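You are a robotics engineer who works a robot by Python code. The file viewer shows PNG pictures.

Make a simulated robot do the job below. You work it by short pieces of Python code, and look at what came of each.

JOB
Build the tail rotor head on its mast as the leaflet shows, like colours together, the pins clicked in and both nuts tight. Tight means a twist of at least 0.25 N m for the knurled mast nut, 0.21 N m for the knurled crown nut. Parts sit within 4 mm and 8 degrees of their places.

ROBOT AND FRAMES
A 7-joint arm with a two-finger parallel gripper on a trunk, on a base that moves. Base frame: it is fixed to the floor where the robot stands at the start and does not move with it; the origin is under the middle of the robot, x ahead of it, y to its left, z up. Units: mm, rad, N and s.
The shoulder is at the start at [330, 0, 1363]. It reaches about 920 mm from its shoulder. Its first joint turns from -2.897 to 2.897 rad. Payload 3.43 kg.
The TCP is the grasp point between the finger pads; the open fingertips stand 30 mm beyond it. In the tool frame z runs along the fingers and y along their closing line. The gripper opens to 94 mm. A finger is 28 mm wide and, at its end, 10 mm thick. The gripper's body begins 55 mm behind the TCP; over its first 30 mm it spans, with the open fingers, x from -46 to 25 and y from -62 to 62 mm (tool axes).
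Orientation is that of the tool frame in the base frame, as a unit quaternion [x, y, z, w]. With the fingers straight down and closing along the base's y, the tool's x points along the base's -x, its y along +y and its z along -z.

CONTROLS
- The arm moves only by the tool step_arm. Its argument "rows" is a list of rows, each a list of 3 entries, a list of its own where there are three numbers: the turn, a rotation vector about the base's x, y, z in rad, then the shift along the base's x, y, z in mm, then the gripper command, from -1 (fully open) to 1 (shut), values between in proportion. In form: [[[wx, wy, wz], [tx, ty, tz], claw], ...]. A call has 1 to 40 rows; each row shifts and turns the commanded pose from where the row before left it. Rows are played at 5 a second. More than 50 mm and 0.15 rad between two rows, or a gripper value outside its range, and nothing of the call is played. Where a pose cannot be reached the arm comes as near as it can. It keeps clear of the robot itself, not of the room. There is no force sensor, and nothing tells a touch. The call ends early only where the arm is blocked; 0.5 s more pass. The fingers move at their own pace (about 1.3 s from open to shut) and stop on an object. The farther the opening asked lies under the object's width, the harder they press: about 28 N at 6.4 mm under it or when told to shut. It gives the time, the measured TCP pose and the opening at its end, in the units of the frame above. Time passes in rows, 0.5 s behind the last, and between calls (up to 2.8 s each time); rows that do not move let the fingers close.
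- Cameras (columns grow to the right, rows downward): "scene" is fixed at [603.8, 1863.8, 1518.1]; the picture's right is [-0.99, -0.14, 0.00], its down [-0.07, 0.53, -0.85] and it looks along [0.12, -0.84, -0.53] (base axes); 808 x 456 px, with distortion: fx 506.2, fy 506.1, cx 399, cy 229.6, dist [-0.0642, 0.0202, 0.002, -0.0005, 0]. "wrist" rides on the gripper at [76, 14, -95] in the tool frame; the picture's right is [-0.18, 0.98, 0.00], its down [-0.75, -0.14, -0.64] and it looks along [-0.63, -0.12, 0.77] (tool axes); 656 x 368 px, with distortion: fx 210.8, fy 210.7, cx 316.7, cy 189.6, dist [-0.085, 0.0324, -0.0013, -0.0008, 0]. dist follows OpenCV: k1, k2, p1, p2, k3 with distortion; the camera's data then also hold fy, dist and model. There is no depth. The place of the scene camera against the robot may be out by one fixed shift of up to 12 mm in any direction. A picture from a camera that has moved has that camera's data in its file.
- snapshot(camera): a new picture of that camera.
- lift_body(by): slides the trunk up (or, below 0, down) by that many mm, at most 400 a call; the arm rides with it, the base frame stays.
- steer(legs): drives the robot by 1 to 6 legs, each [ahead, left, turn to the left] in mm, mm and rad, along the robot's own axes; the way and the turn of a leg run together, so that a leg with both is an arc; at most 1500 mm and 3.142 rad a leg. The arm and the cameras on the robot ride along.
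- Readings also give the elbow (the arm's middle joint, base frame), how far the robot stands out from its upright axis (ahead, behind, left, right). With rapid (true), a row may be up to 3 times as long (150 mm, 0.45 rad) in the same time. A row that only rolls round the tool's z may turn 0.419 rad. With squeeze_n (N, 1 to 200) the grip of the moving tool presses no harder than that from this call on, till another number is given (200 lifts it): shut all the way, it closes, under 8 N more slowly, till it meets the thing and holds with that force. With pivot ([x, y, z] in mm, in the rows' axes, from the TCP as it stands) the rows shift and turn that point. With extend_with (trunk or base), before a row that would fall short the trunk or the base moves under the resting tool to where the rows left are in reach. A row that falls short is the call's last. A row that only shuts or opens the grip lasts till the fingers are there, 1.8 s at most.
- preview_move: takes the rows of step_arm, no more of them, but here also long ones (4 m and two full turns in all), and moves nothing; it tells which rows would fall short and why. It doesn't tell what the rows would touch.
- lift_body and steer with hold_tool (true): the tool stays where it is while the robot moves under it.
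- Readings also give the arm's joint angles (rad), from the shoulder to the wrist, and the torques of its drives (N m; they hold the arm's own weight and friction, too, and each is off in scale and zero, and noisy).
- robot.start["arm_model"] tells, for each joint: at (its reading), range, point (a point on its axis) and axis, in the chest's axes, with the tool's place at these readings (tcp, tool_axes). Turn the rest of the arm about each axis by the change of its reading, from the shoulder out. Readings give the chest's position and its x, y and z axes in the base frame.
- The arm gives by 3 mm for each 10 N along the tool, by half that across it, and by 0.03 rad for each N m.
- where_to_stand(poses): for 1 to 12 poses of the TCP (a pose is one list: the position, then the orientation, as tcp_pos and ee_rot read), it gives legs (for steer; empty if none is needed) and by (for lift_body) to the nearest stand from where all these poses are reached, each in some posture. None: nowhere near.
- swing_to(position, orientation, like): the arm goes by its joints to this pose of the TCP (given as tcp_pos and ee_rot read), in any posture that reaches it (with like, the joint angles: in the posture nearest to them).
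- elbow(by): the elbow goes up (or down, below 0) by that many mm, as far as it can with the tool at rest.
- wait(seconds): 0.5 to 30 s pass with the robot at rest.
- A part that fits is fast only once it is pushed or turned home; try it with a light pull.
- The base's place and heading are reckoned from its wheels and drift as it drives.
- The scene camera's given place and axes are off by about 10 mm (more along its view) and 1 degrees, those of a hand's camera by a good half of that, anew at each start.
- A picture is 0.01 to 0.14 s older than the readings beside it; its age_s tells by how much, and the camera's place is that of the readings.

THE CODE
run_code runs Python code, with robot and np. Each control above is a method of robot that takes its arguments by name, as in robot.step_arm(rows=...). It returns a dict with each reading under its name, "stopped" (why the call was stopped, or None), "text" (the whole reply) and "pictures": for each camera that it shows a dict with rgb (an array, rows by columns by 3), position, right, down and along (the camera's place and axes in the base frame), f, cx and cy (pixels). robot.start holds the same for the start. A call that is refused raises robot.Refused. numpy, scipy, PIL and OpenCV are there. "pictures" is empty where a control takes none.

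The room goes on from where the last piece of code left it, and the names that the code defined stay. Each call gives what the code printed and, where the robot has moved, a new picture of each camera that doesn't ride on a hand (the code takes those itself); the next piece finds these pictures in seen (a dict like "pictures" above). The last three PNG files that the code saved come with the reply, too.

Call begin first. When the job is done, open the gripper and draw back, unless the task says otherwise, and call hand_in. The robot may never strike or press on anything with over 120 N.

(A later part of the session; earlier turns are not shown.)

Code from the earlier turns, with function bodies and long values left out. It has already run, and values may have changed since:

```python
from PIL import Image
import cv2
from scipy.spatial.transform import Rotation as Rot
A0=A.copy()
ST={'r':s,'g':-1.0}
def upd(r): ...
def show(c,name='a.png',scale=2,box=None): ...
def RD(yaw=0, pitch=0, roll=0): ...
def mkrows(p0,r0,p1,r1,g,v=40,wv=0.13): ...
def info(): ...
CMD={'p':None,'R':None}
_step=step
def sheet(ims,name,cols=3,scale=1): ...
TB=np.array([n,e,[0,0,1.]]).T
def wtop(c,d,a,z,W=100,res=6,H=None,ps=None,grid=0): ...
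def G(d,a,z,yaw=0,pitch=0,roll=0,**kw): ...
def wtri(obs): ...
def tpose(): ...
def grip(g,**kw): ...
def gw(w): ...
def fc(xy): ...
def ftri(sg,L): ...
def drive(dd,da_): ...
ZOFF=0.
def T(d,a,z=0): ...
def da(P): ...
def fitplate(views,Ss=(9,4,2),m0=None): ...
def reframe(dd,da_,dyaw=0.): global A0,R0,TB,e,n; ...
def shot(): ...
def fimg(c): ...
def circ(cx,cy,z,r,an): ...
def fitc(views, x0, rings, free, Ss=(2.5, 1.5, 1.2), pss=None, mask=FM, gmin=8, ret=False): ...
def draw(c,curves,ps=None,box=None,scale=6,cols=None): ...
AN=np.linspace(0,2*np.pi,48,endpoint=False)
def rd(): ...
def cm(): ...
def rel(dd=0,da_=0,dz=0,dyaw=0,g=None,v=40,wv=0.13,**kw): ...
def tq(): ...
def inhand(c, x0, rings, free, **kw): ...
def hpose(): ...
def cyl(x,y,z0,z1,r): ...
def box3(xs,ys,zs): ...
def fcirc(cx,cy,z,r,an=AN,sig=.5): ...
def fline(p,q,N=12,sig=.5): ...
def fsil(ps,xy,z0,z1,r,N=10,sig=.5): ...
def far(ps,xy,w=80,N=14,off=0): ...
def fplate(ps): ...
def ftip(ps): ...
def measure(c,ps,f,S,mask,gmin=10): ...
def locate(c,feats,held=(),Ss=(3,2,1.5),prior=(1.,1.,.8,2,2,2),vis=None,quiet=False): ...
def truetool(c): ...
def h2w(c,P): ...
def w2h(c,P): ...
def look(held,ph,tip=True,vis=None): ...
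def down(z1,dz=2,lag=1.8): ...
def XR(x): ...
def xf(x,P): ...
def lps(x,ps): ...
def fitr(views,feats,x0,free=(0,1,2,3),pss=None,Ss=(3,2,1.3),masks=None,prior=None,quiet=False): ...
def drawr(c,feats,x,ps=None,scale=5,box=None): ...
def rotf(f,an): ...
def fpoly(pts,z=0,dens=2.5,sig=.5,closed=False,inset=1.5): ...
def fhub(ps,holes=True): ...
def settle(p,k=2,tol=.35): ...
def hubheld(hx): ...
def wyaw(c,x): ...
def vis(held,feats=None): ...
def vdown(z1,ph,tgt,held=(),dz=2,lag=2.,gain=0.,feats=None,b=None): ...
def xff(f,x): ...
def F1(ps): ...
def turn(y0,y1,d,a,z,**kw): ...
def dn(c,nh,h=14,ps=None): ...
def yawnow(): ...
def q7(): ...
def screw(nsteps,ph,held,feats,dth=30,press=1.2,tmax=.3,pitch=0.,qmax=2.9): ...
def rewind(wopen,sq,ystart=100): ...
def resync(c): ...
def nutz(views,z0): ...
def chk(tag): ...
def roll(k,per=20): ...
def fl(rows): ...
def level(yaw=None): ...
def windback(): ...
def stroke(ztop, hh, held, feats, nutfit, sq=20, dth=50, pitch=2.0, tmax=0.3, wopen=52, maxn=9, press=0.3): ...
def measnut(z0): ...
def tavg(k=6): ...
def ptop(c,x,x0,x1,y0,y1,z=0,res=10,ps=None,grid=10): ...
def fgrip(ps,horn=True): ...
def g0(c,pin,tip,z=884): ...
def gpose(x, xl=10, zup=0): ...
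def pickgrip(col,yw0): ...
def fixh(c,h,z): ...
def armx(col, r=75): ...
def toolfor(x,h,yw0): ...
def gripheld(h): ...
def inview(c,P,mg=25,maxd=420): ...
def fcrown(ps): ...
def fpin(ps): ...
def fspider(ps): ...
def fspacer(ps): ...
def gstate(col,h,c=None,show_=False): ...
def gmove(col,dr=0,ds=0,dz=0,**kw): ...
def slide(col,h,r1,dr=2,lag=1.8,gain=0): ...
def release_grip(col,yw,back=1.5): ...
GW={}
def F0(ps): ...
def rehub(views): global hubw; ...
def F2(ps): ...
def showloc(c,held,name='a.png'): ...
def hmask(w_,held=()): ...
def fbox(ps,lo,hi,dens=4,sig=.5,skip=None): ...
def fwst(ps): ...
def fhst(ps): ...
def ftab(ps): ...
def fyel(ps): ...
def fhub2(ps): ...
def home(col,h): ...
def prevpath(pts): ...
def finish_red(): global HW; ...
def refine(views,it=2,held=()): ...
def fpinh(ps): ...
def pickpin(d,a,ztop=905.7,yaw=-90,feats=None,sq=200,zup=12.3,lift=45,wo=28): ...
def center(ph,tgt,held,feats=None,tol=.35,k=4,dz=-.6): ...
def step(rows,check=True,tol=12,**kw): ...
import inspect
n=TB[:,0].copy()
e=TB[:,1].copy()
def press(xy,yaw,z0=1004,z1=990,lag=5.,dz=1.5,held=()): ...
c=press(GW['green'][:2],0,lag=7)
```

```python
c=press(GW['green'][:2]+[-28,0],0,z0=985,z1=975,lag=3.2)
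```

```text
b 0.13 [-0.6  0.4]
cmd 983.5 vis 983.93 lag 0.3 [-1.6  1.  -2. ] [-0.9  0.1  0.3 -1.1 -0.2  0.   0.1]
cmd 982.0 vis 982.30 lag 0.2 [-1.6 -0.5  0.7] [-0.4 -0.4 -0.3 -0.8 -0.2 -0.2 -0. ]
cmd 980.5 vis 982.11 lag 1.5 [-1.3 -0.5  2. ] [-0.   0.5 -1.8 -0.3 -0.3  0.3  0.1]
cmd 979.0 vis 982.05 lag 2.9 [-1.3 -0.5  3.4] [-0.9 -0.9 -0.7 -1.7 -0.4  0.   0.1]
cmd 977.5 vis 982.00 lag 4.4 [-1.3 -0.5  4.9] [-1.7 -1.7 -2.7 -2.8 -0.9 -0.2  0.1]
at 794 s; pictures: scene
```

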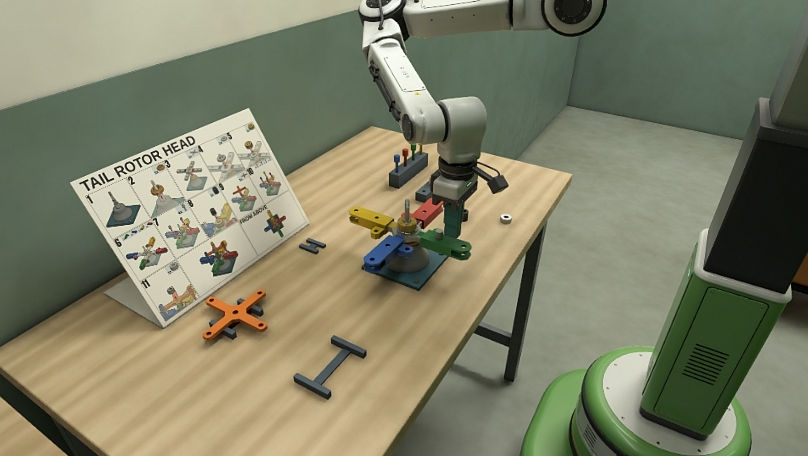

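```python
def pull(xy,yaw,ztop=971.,zup=14,amt=3.6,wo=28):
    G(xy[0],xy[1],ztop+45,yaw,g=gw(wo),v=12);grip(gw(wo));G(xy[0],xy[1],ztop+zup,yaw,v=8)
    c=vis([],F2);p=truetool(c)[1];h=fitr([c],fpinh,[0,0,-zup],free=(0,1),pss=[hpose()],Ss=(4,2,1.3));print((p-[*xy,ztop]).round(2))
    if abs(h[1])>.7:
        v=Rot.from_rotvec([0,0,np.radians(yaw)]).apply([h[0],h[1],0]);rel(v[0],v[1],0)
    print('w',grip(1,squeeze_n=200));c=vis([],F2);z0=truetool(c)[1][2];b=z0-cm()[2];t0=tavg(3);print('z0',z0,b)
    for i in range(3):
        rel(dz=amt/3);c=vis([],F2);p=truetool(c)[1];print('cmd %.1f rose %.2f lag %.1f'%(cm()[2],p[2]-z0,p[2]-cm()[2]-b),(tavg(3)-t0).round(1))
    rel(dz=-amt);grip(gw(wo));rel(dz=30,v=8)
    return c
rel(dz=20,v=10)
c=pull(GW['green'][:2],0,amt=4.2);show(c,'a.png',2)
```

```text
fit [  0.75   0.07 -14.  ] [0. 0. 0.] med 0.41 n 23
[-0.24  0.31 13.88]
w 14.3
z0 984.4777259401794 -0.5011745348156182
cmd 986.4 rose 0.81 lag -0.6 [ 0.4  0.3  1.4 -0.1  0.   0.1 -0. ]
cmd 987.8 rose 0.80 lag -2.0 [ 0.   0.9  2.  -0.2  0.1  0.1 -0.1]
cmd 989.2 rose 0.90 lag -3.3 [ 0.3  1.5  3.4 -0.   0.2  0.1  0. ]
at 804 s; pictures: scene, a.png
```

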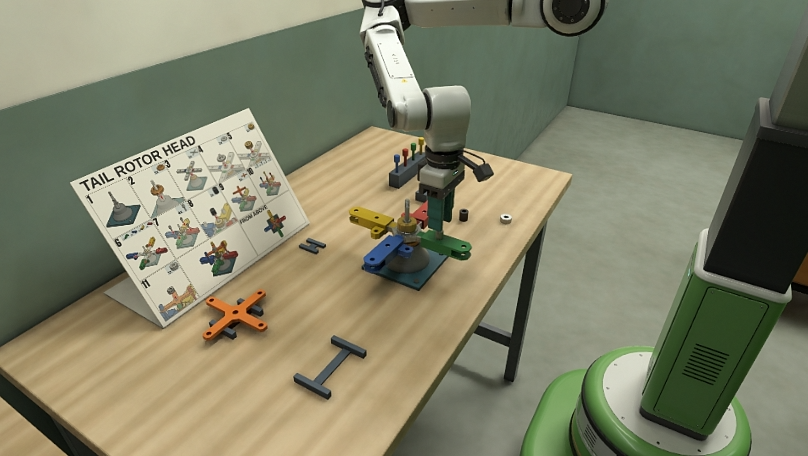

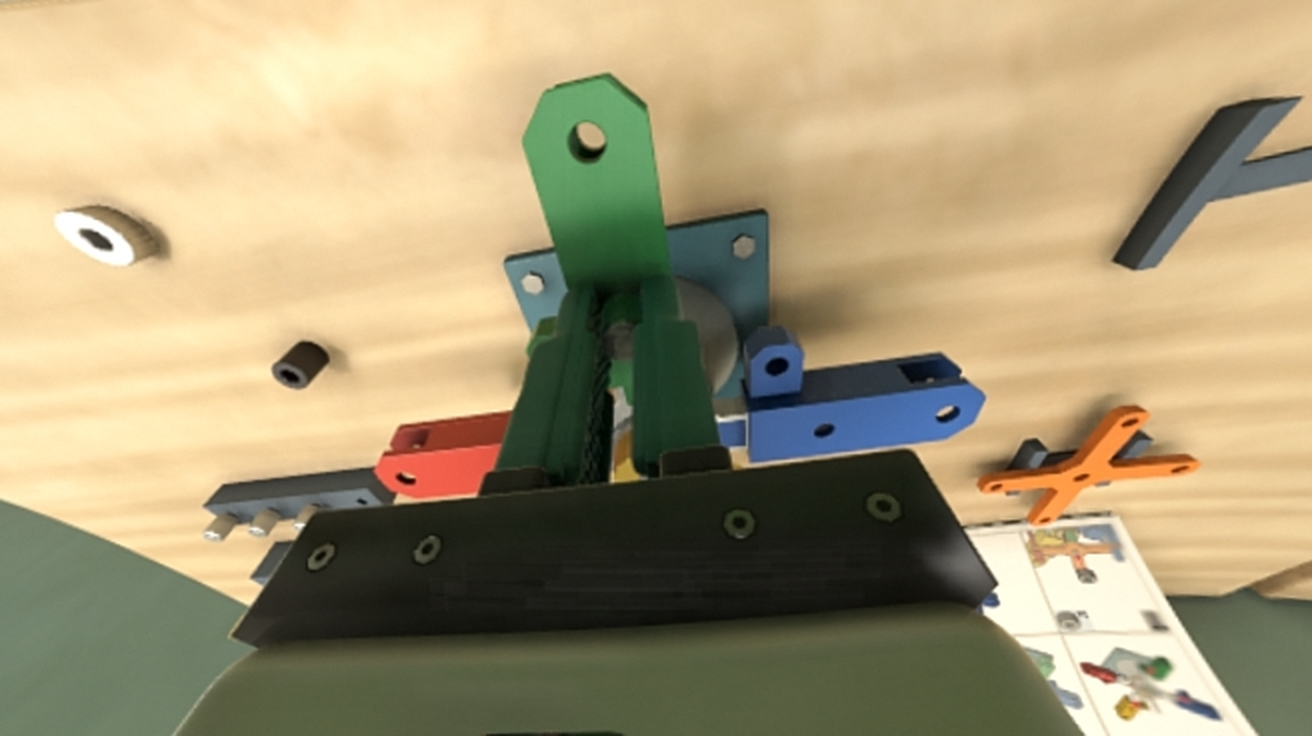

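```python
G(124,653.6,1080,0,v=25)
G(300,346,1060,-90,v=40,wv=.145)
G(300,346,990,-90,v=25)
c0,cg,c2=pickpin(300,346,zup=14)
sheet([c0,cg,c2],'a.png',cols=2,scale=1.3);info()
```

```text
fit [299.31 345.16 905.7 ] [0. 0. 0.] med 0.28 n 17
fit [ -0.64  -0.24 -14.  ] [0. 0. 0.] med 0.15 n 18
w 14.4 z -13.099999999999909 [ 1.39 14.82  8.41  4.04  0.97  0.16  0.03]
[ 0.73 14.1   8.32  5.5   1.62  0.28  0.02] [-1.824  0.197  0.221]
14.4
t 814.6 tcp [297.9 345.2 964.5] yaw -90.3 z [ 0.001  0.004 -1.   ] w 14.4 q [1.037, 1.597, -2.203, 2.105, -1.901, 1.019, -0.415] elb [ 216.   81. 1350.]
at 815 s; pictures: scene, a.png
```

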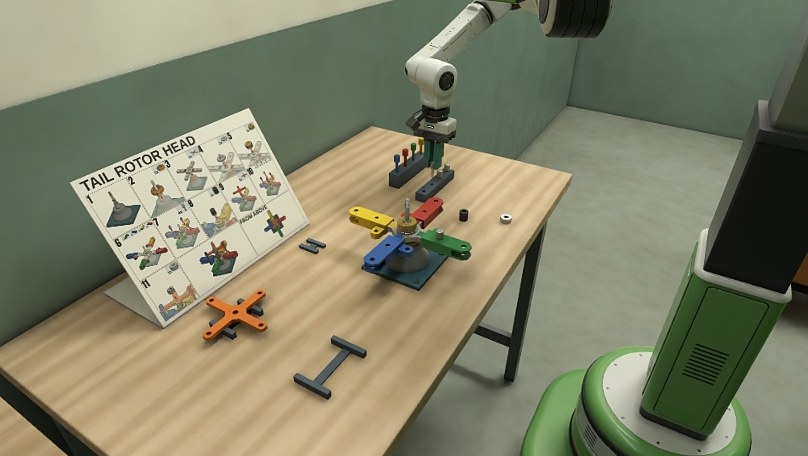

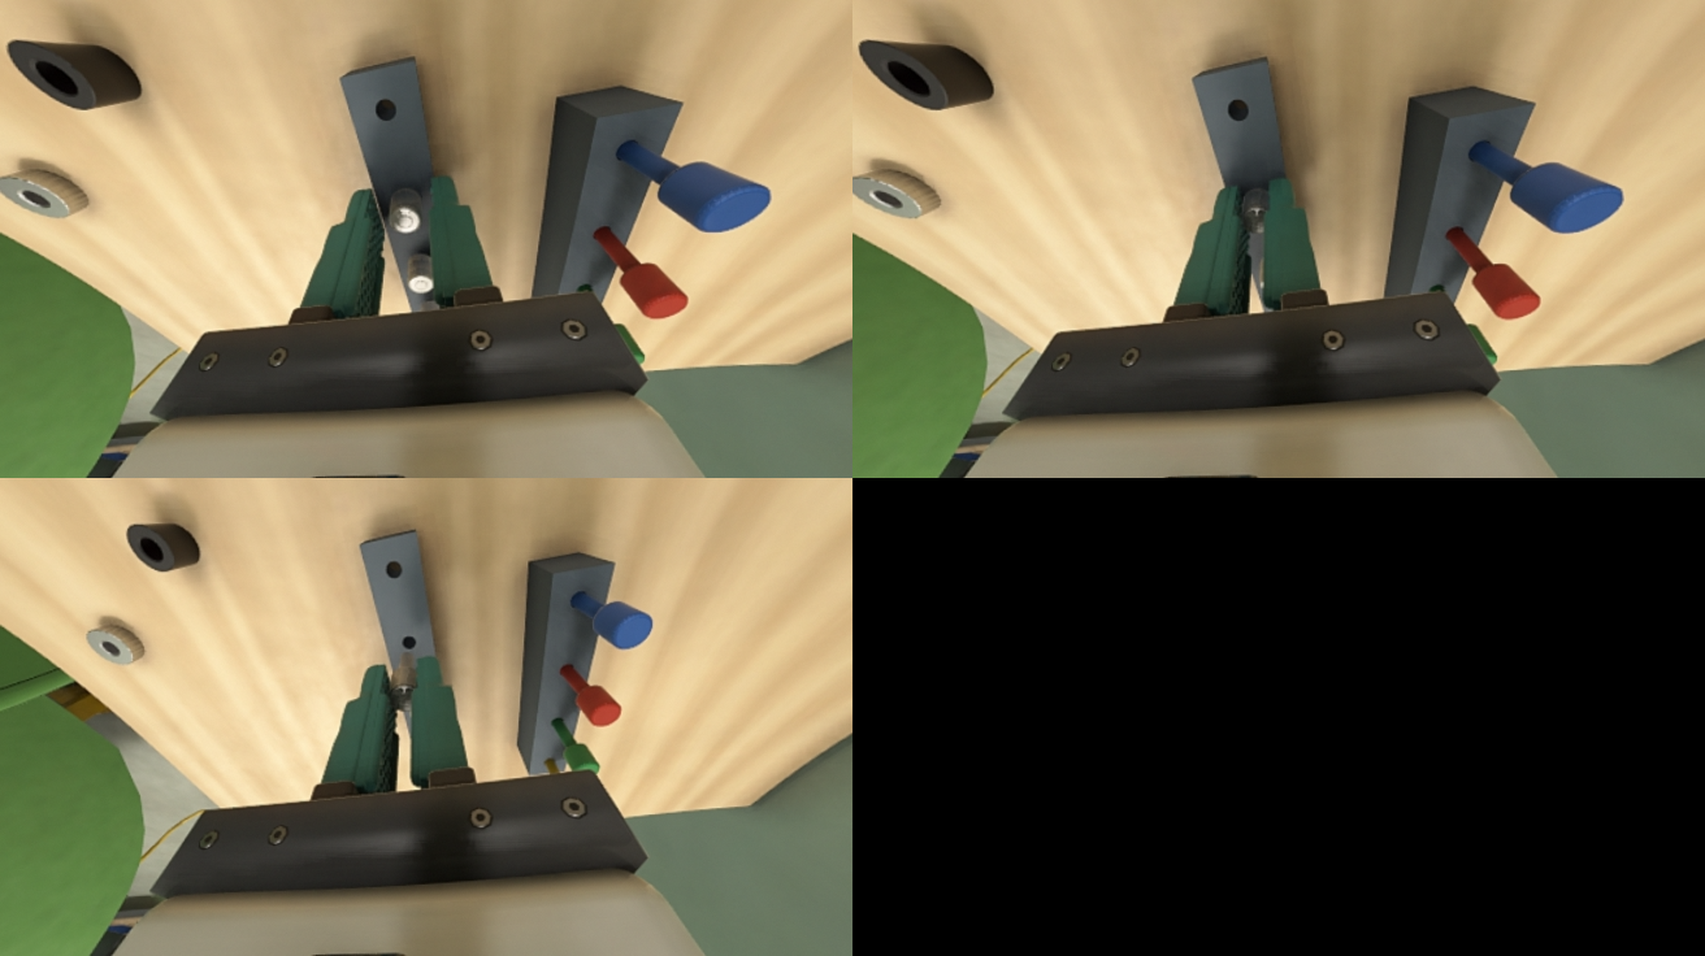

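```python
G(300,346,1092,-90,v=30)
tg=GW['blue'][:2]
G(tg[0],tg[1],1092,-90,v=35)
G(tg[0],tg[1],1035,-90,v=15)
pheld=[cyl(0,0,-33,-13,8.5),cyl(0,0,-60,-32,5.2)]
c=vis(pheld,F2)
def pinov(c,x,zt=-14,scale=12):
    hp=hpose();cur=[circ(x[0],x[1],zt,7.5,AN),circ(x[0],x[1],zt-18,7.5,AN),circ(x[0],x[1],zt-44,4,AN)]
    return draw(c,cur,hp,box=[285,110,340,200],scale=scale)
im=pinov(c,[-.6,-.3]);raw=cv2.resize(c['rgb'][110:200,285:340],None,fx=12,fy=12,interpolation=cv2.INTER_CUBIC)
Image.fromarray(np.hstack([im,raw])).save('a.png');show(c,'b.png',2);print(truetool(c)[1]-cm())
```

```text
[-0.427 -0.508 -0.294]
at 820 s; pictures: scene, a.png, b.png
```

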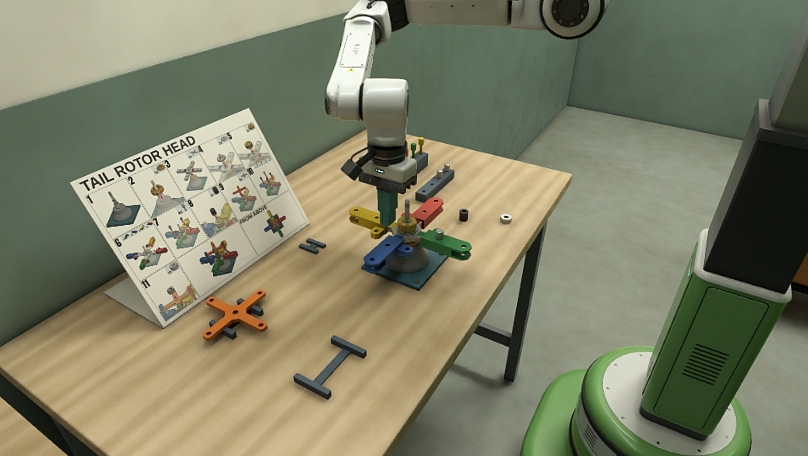

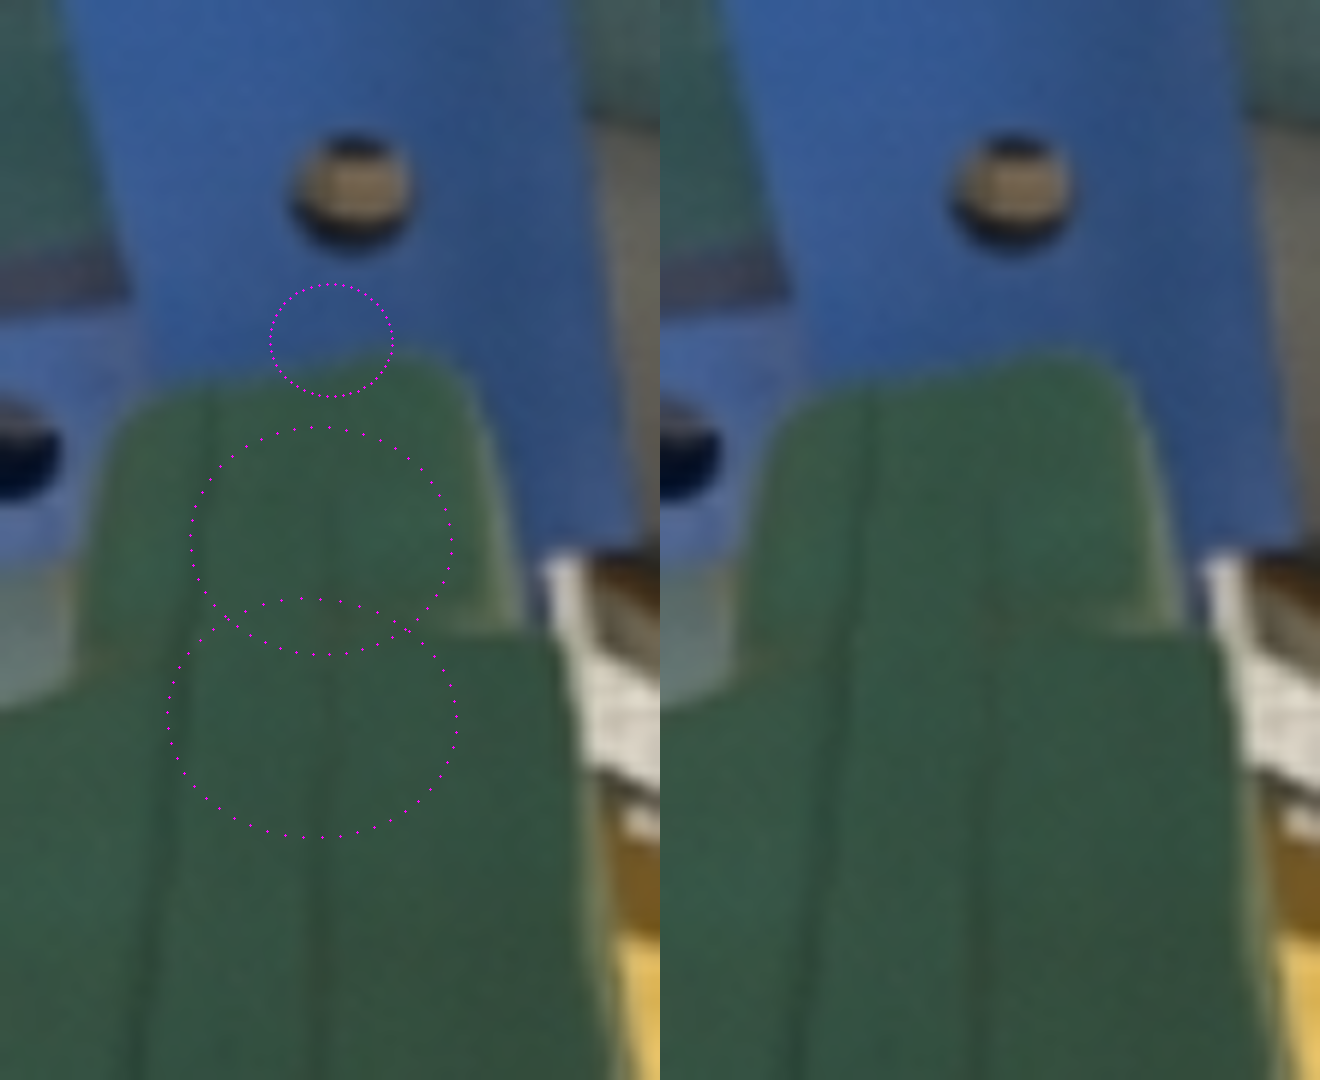

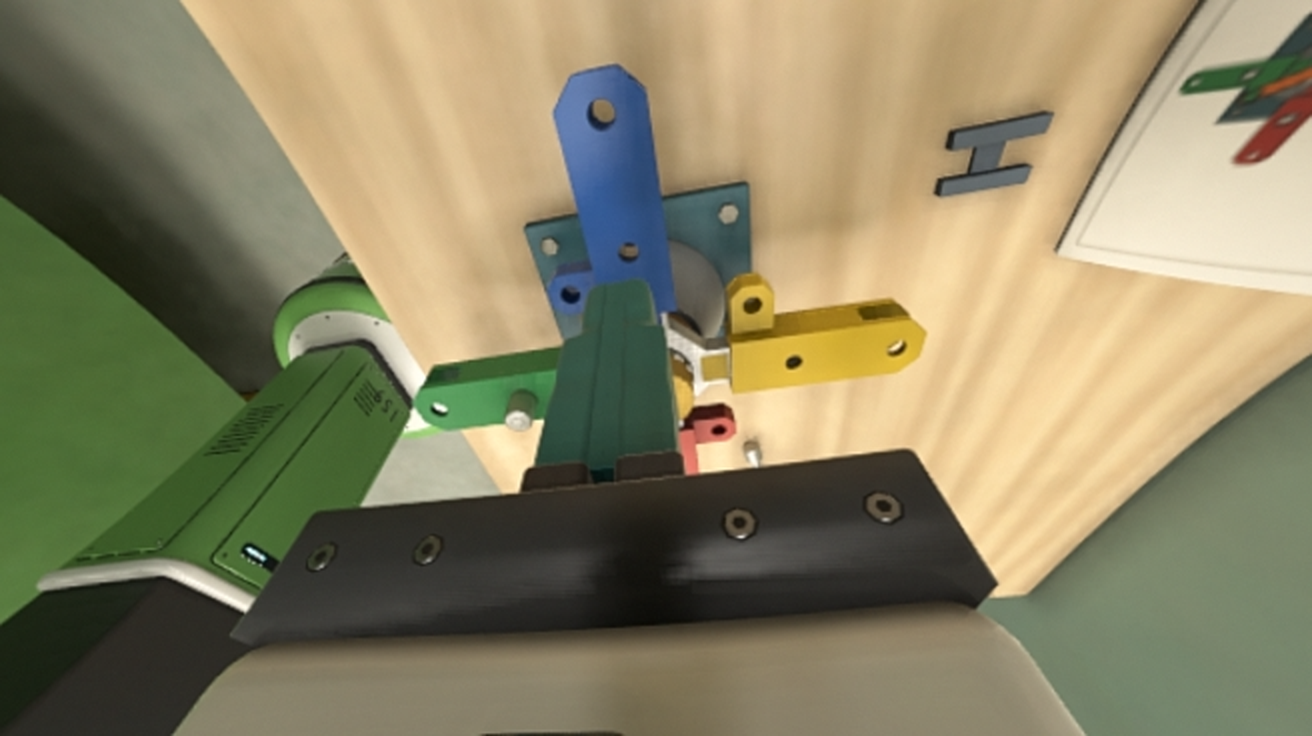

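```python
print(ST['r']['width'])
G(tg[0],tg[1],1092,-90,g=gw(50),v=25)
G(270,540,1092,-90,v=30)
c=vis([],F2);show(c,'a.png',2);info()
show(seen['scene'],'b.png',4,box=[330,140,530,300])
```

```text
0.1
t 823.3 tcp [ 269.1  540.1 1090.7] yaw -90.3 z [-0.001  0.006 -1.   ] w 50.1 q [0.517, 1.71, -1.881, 2.229, -1.651, 1.236, 0.134] elb [ 336.  236. 1405.]
at 823 s; pictures: scene, a.png, b.png
```

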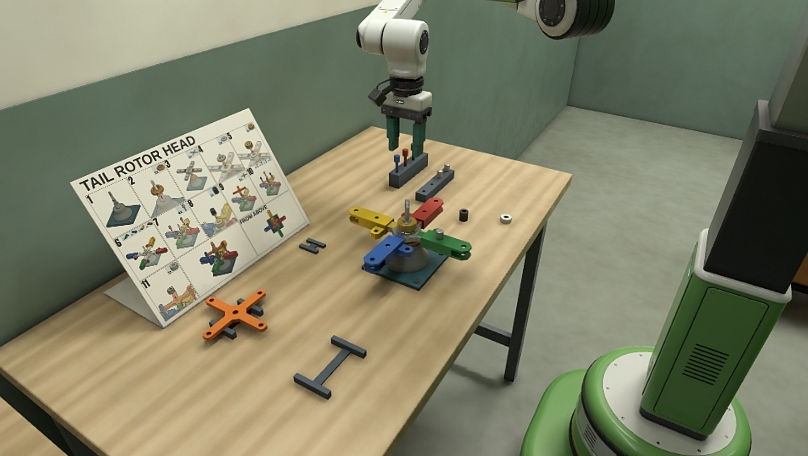

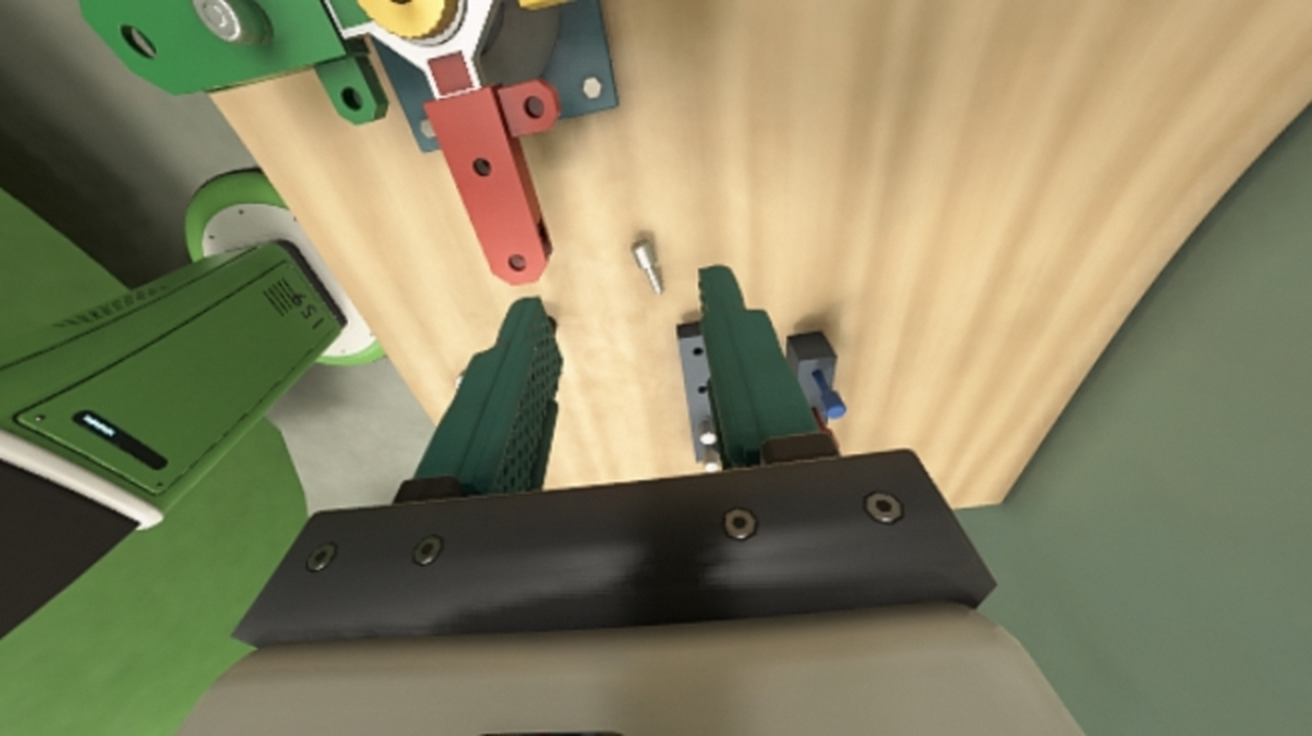

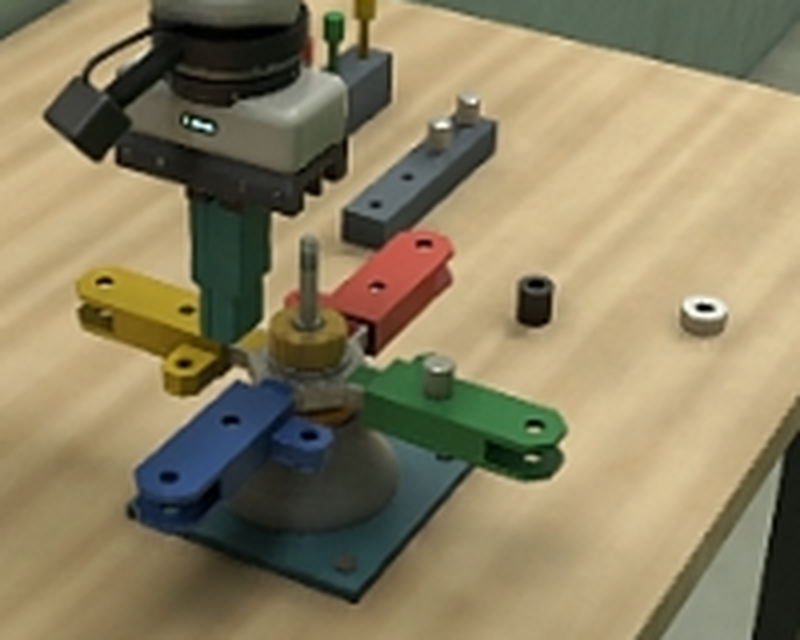

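```python
cdrop=c
ims=[cv2.resize(k['rgb'][115:205,285:340],None,fx=10,fy=10,interpolation=cv2.INTER_CUBIC) for k in (c0,cg,c2)]
Image.fromarray(np.hstack(ims)).save('a.png')
ims=[pinov(k,[-.6,-.3],scale=10) for k in (c0,cg,c2)]
Image.fromarray(np.hstack(ims)).save('b.png')
print([k for k in ST.keys()]);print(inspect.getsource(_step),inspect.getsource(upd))
Image.fromarray(wtop(cdrop,280,490,867,100,8)).save('c.png')
```

```text
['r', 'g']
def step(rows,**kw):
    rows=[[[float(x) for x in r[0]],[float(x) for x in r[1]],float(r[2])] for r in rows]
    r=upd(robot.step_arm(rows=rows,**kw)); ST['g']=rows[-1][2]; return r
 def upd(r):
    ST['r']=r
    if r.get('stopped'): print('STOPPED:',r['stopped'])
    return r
at 823 s; pictures: a.png, b.png, c.png
```

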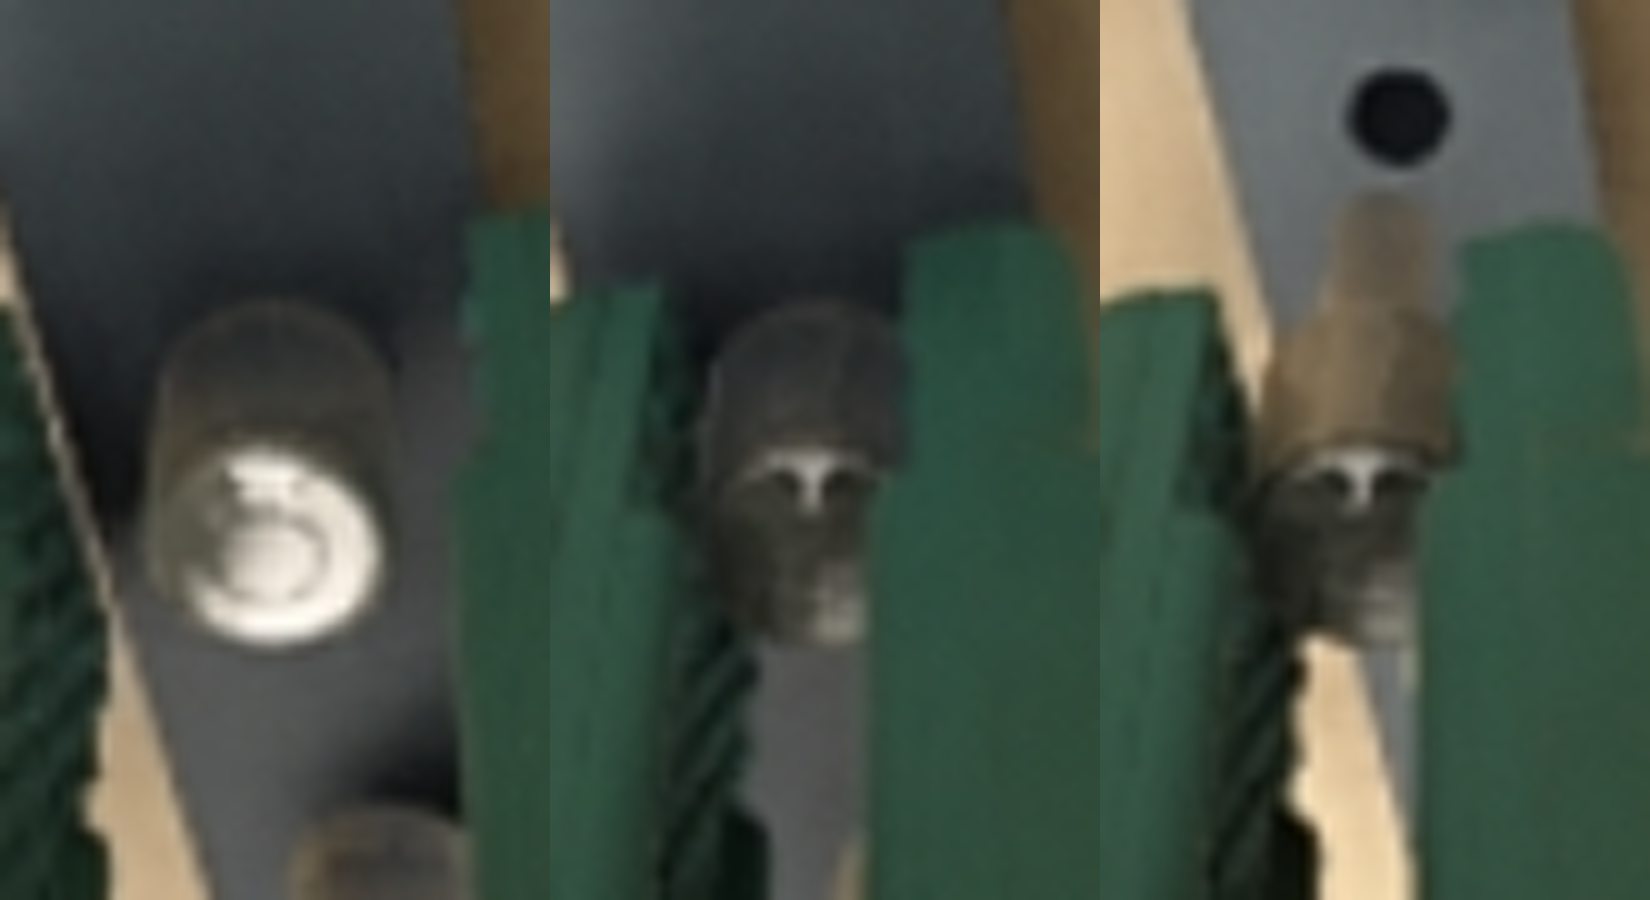

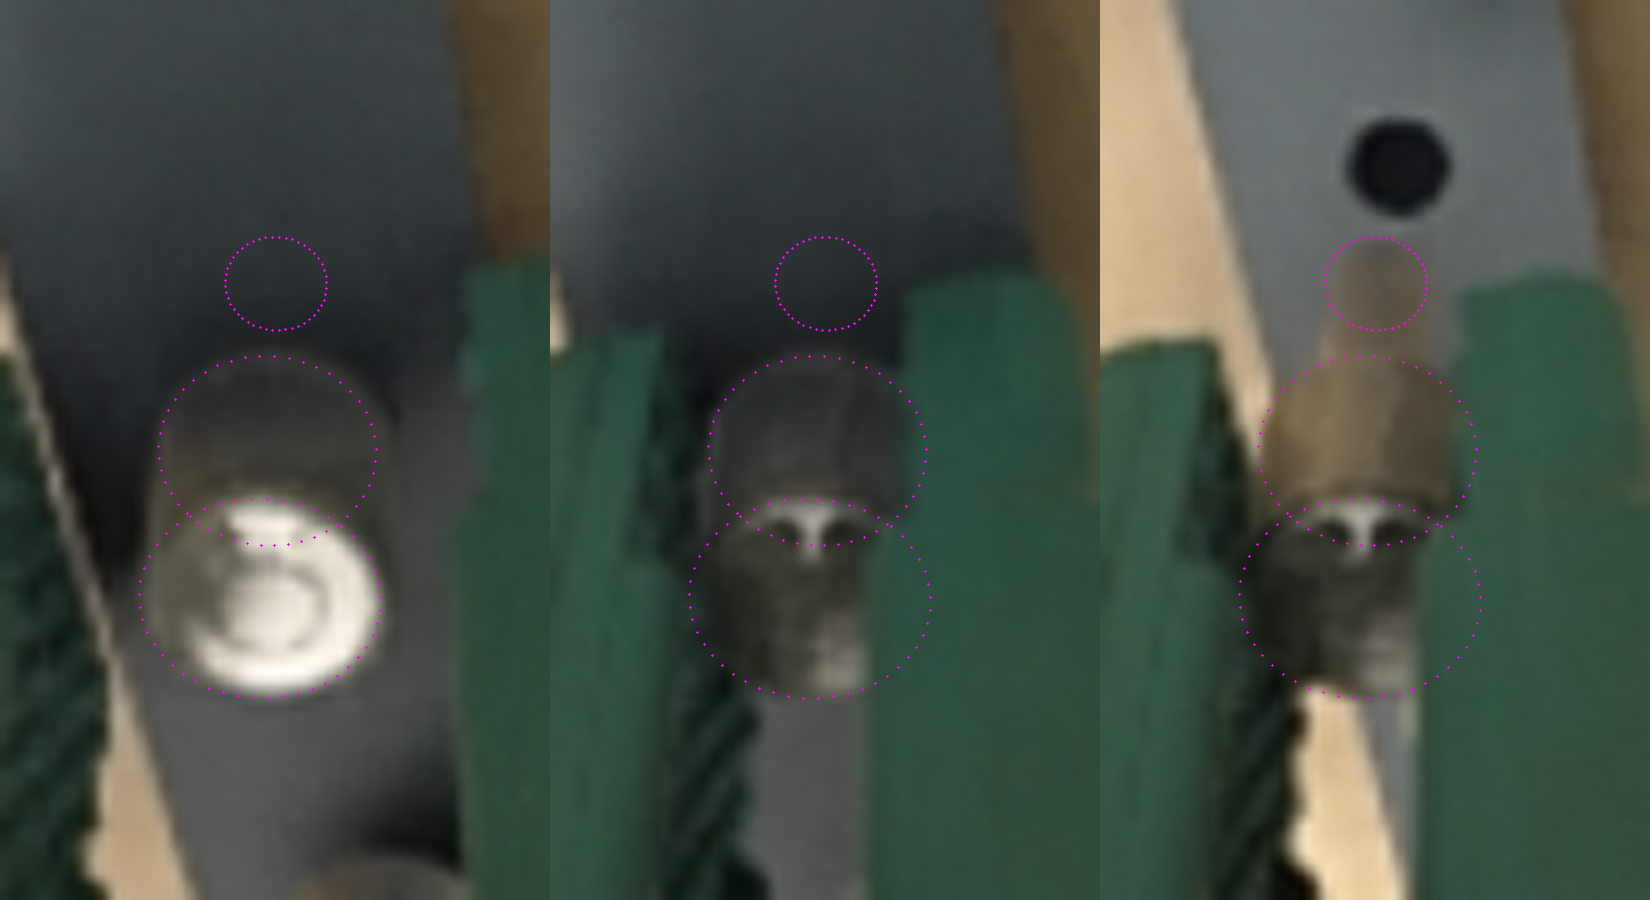

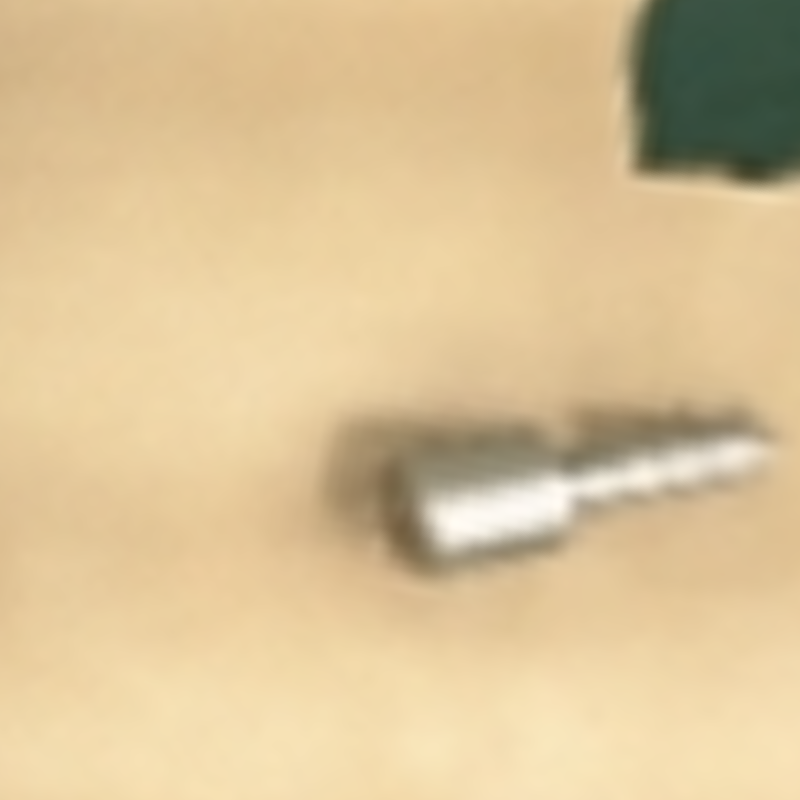

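```python
G(268,478,1000,-79,g=gw(50),v=25);v1=vis([],F2)
G(268,480,940,-79,v=15);v2=vis([],F2)
G(300,480,950,-79,v=15);v3=vis([],F2)
print(v1['dl'].round(1),v2['dl'].round(1),v3['dl'].round(1))
sheet([wtop(k,270,468,869.5,70,8) for k in (v1,v2,v3)],'a.png',cols=3);show(v2,'b.png',2)
```

```text
[ 1.4  0.6  1.  -1.1 -1.1  0.8] [-0.1  0.9  0.2  0.9 -1.6  1. ] [-0.6  0.4  0.5  1.3 -0.  -0.3]
at 827 s; pictures: scene, a.png, b.png
```

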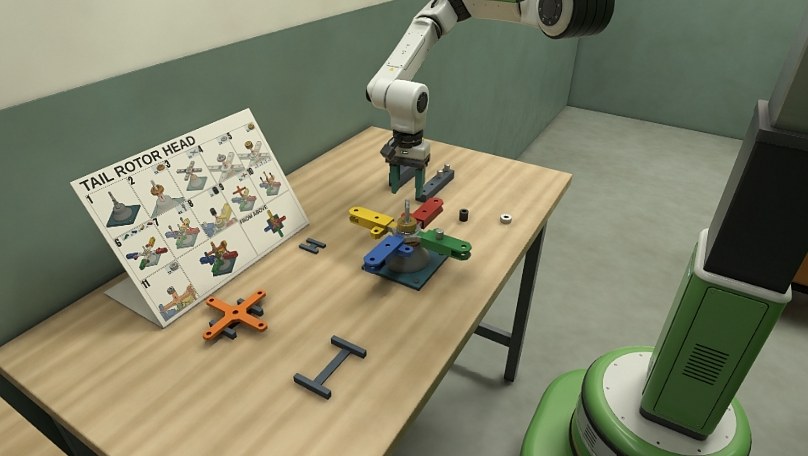

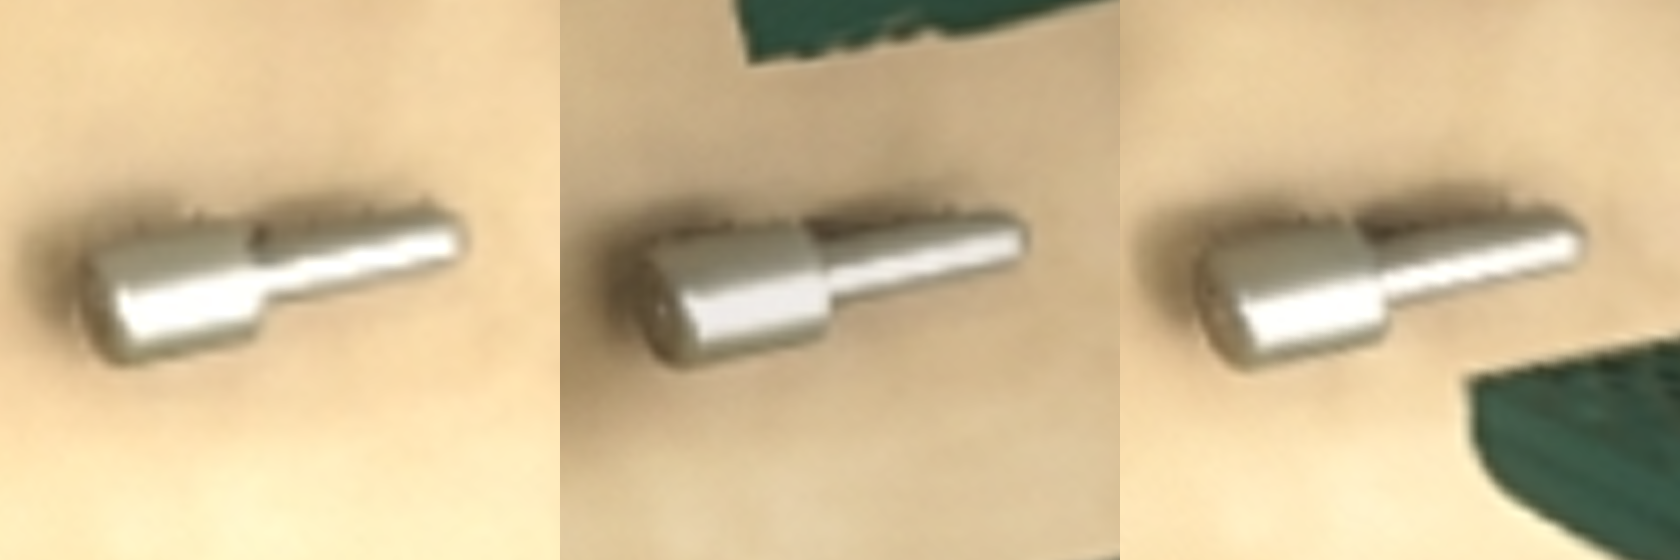

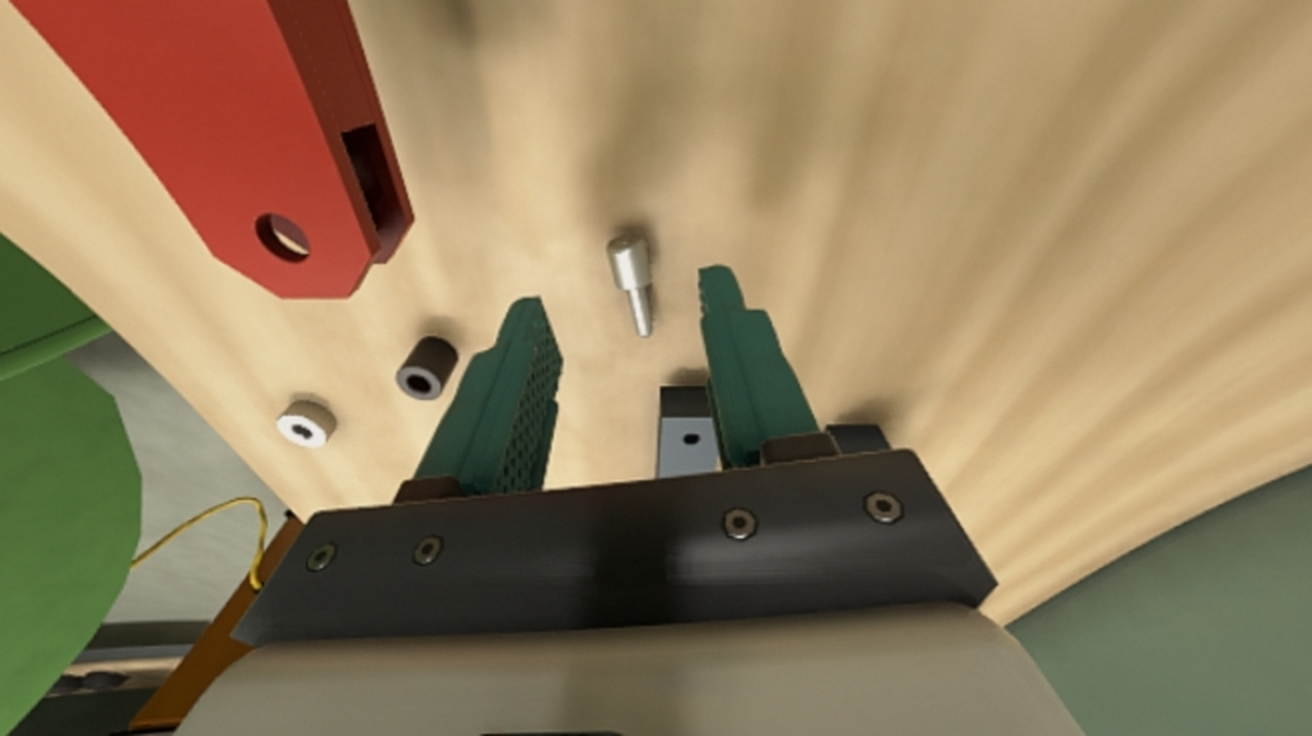

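```python
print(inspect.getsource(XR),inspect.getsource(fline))
PX=np.array([[0,0,-1.],[0,1,0],[1,0,0]])  # maps upright model (z up) to lying (tip along +x)
def lying(f):
    def g(ps):
        l=(PX.T@ps[0],PX.T@ps[1])
        return [dict(k,P=k['P']@PX.T,Tn=k['Tn']@PX.T) for k in f(l)]
    return g
def fpin(ps):  # origin: underside of the head
    return fsil(ps,(0,0),2,16,7.5,8,.4)+fsil(ps,(0,0),-22,-4,4,8,.4)+[fcirc(0,0,17.6,7.3,far(ps,(0,0),70,10),.5),fcirc(0,0,0,7.5,np.r_[far(ps,(0,0),12,4,125),far(ps,(0,0),12,4,-125)],.5)]
fpinl=lying(fpin)
xp=fitr([v1,v2,v3],fpinl,[269.9,472,869.5,np.radians(-78.5)],free=(0,1,2,3,4),Ss=(2,1.5,1.2))
def pinpts(): return [circ(0,0,18,7.5,AN),circ(0,0,0,7.5,AN),circ(0,0,-26,4,AN)]
ims=[draw(k,[xf(xp,P@PX.T) for P in pinpts()],scale=10) for k in (v1,v2,v3)]
sheet(ims,'a.png',cols=3)
def prevR(pts):
    rows=[];p0=CMD['p'];r0=CMD['R']
    for p,R in pts:
        rows+=mkrows(p0,r0,T(*p),R,ST['g'],v=100,wv=.4);p0=T(*p);r0=R
    print(len(rows),robot.preview_move(rows=fl(rows))['text'])
for Y in (-79,-110,-135,-160):
    u=np.array([np.cos(np.radians(Y)),np.sin(np.radians(Y))]);h=GW['red'][:2]+22*u
    print(Y);prevR([((270,470,1020),RD(Y)),((270,470,1020),RD(Y,-45)),((270,470,1020),RD(Y,-90)),((*h,1020),RD(Y,-90)),((*h,965),RD(Y,-90))])
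```

```text
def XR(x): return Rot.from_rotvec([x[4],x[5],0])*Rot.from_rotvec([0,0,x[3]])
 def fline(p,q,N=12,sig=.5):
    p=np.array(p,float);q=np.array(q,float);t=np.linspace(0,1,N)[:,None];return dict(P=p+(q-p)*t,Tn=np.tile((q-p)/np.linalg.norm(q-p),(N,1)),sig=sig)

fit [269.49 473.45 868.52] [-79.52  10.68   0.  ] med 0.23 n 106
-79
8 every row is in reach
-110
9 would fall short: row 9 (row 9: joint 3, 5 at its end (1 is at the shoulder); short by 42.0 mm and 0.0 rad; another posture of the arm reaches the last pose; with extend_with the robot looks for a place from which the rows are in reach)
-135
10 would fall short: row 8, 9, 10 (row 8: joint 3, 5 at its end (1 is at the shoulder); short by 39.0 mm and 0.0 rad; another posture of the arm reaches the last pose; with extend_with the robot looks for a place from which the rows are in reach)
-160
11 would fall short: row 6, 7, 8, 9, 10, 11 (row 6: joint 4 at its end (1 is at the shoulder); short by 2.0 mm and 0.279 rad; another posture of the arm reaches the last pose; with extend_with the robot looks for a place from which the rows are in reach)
at 827 s; pictures: scene, a.png
```

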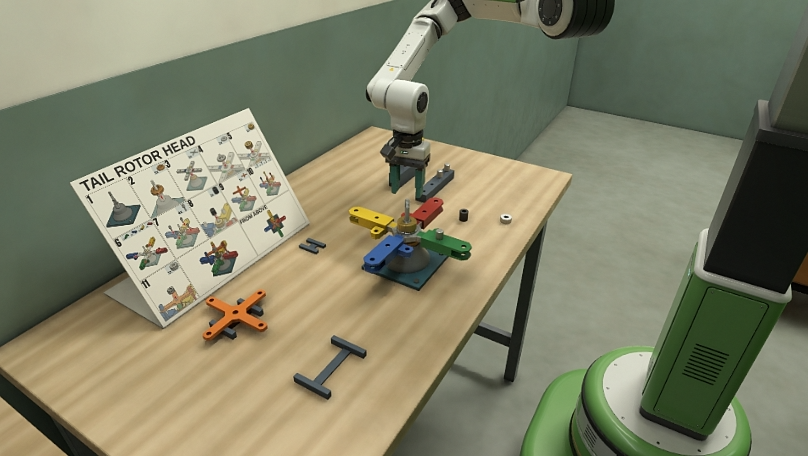

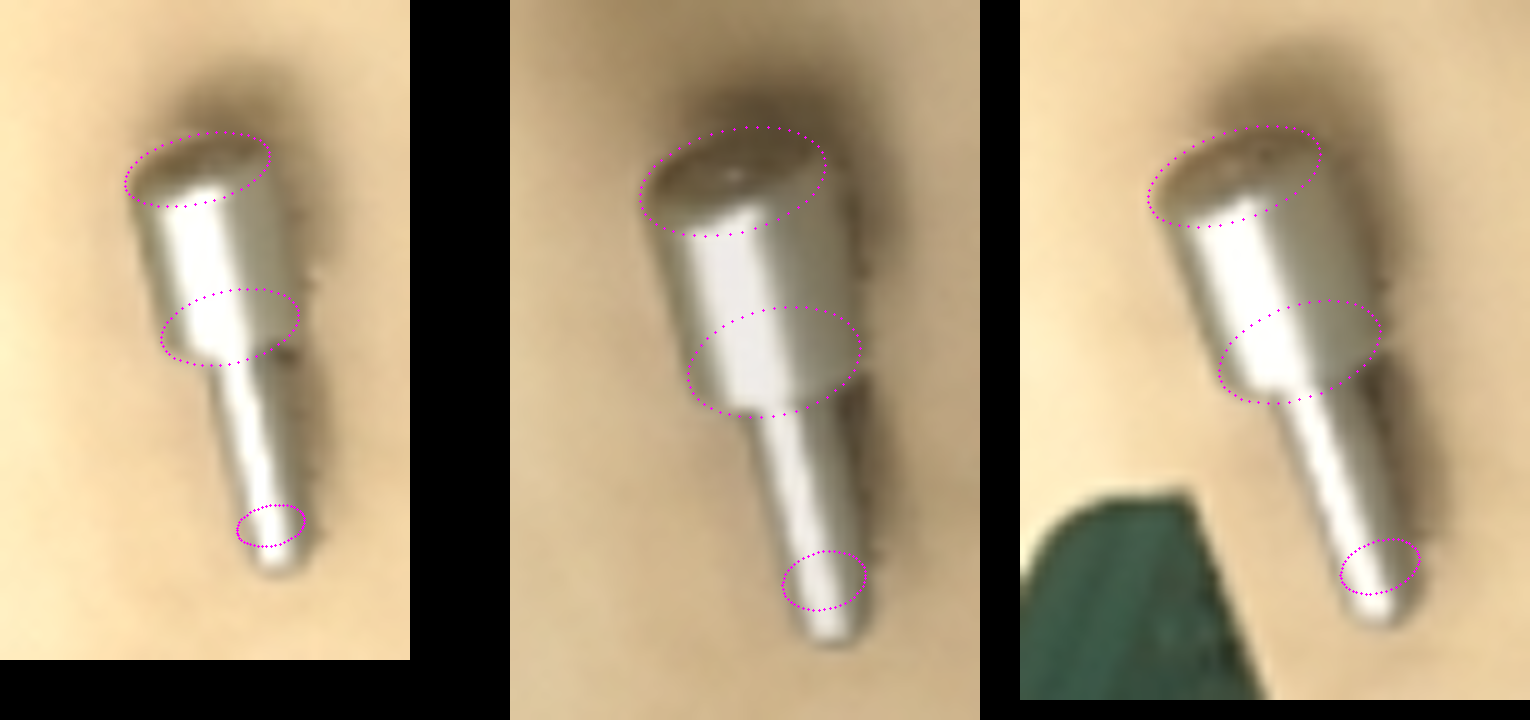

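```python
G(300,478,990,-79,g=gw(80),v=20)
G(300,478,990,-169,wv=.145)
G(305,480,935,-169,30,v=15);v4=vis([],F2);info()
G(285,480,925,-169,30,v=15);v5=vis([],F2)
print(v4['dl'].round(1),v5['dl'].round(1))
show(v4,'b.png',2)
xp=fitr([v1,v2,v3,v4,v5],fpinl,xp,free=(0,1,2,3,4),Ss=(2,1.5,1.2))
ims=[draw(k,[xf(xp,P@PX.T) for P in pinpts()],scale=10) for k in (v4,v5)]
sheet(ims,'a.png',cols=2)
```

```text
t 832.9 tcp [304.3 478.3 935.7] yaw -169.0 z [-0.492 -0.101 -0.865] w 80.2 q [0.616, 1.276, -2.044, 1.621, -1.497, 1.47, 0.85] elb [ 302.  212. 1238.]
[ 1.6 -1.1  0.9  0.7  2.7  0.1] [-1.2  0.3 -1.6 -2.3  5.8 -1.1]
fit [269.39 473.33 867.69] [-79.71  11.64   0.  ] med 0.26 n 152
at 834 s; pictures: scene, b.png, a.png
```

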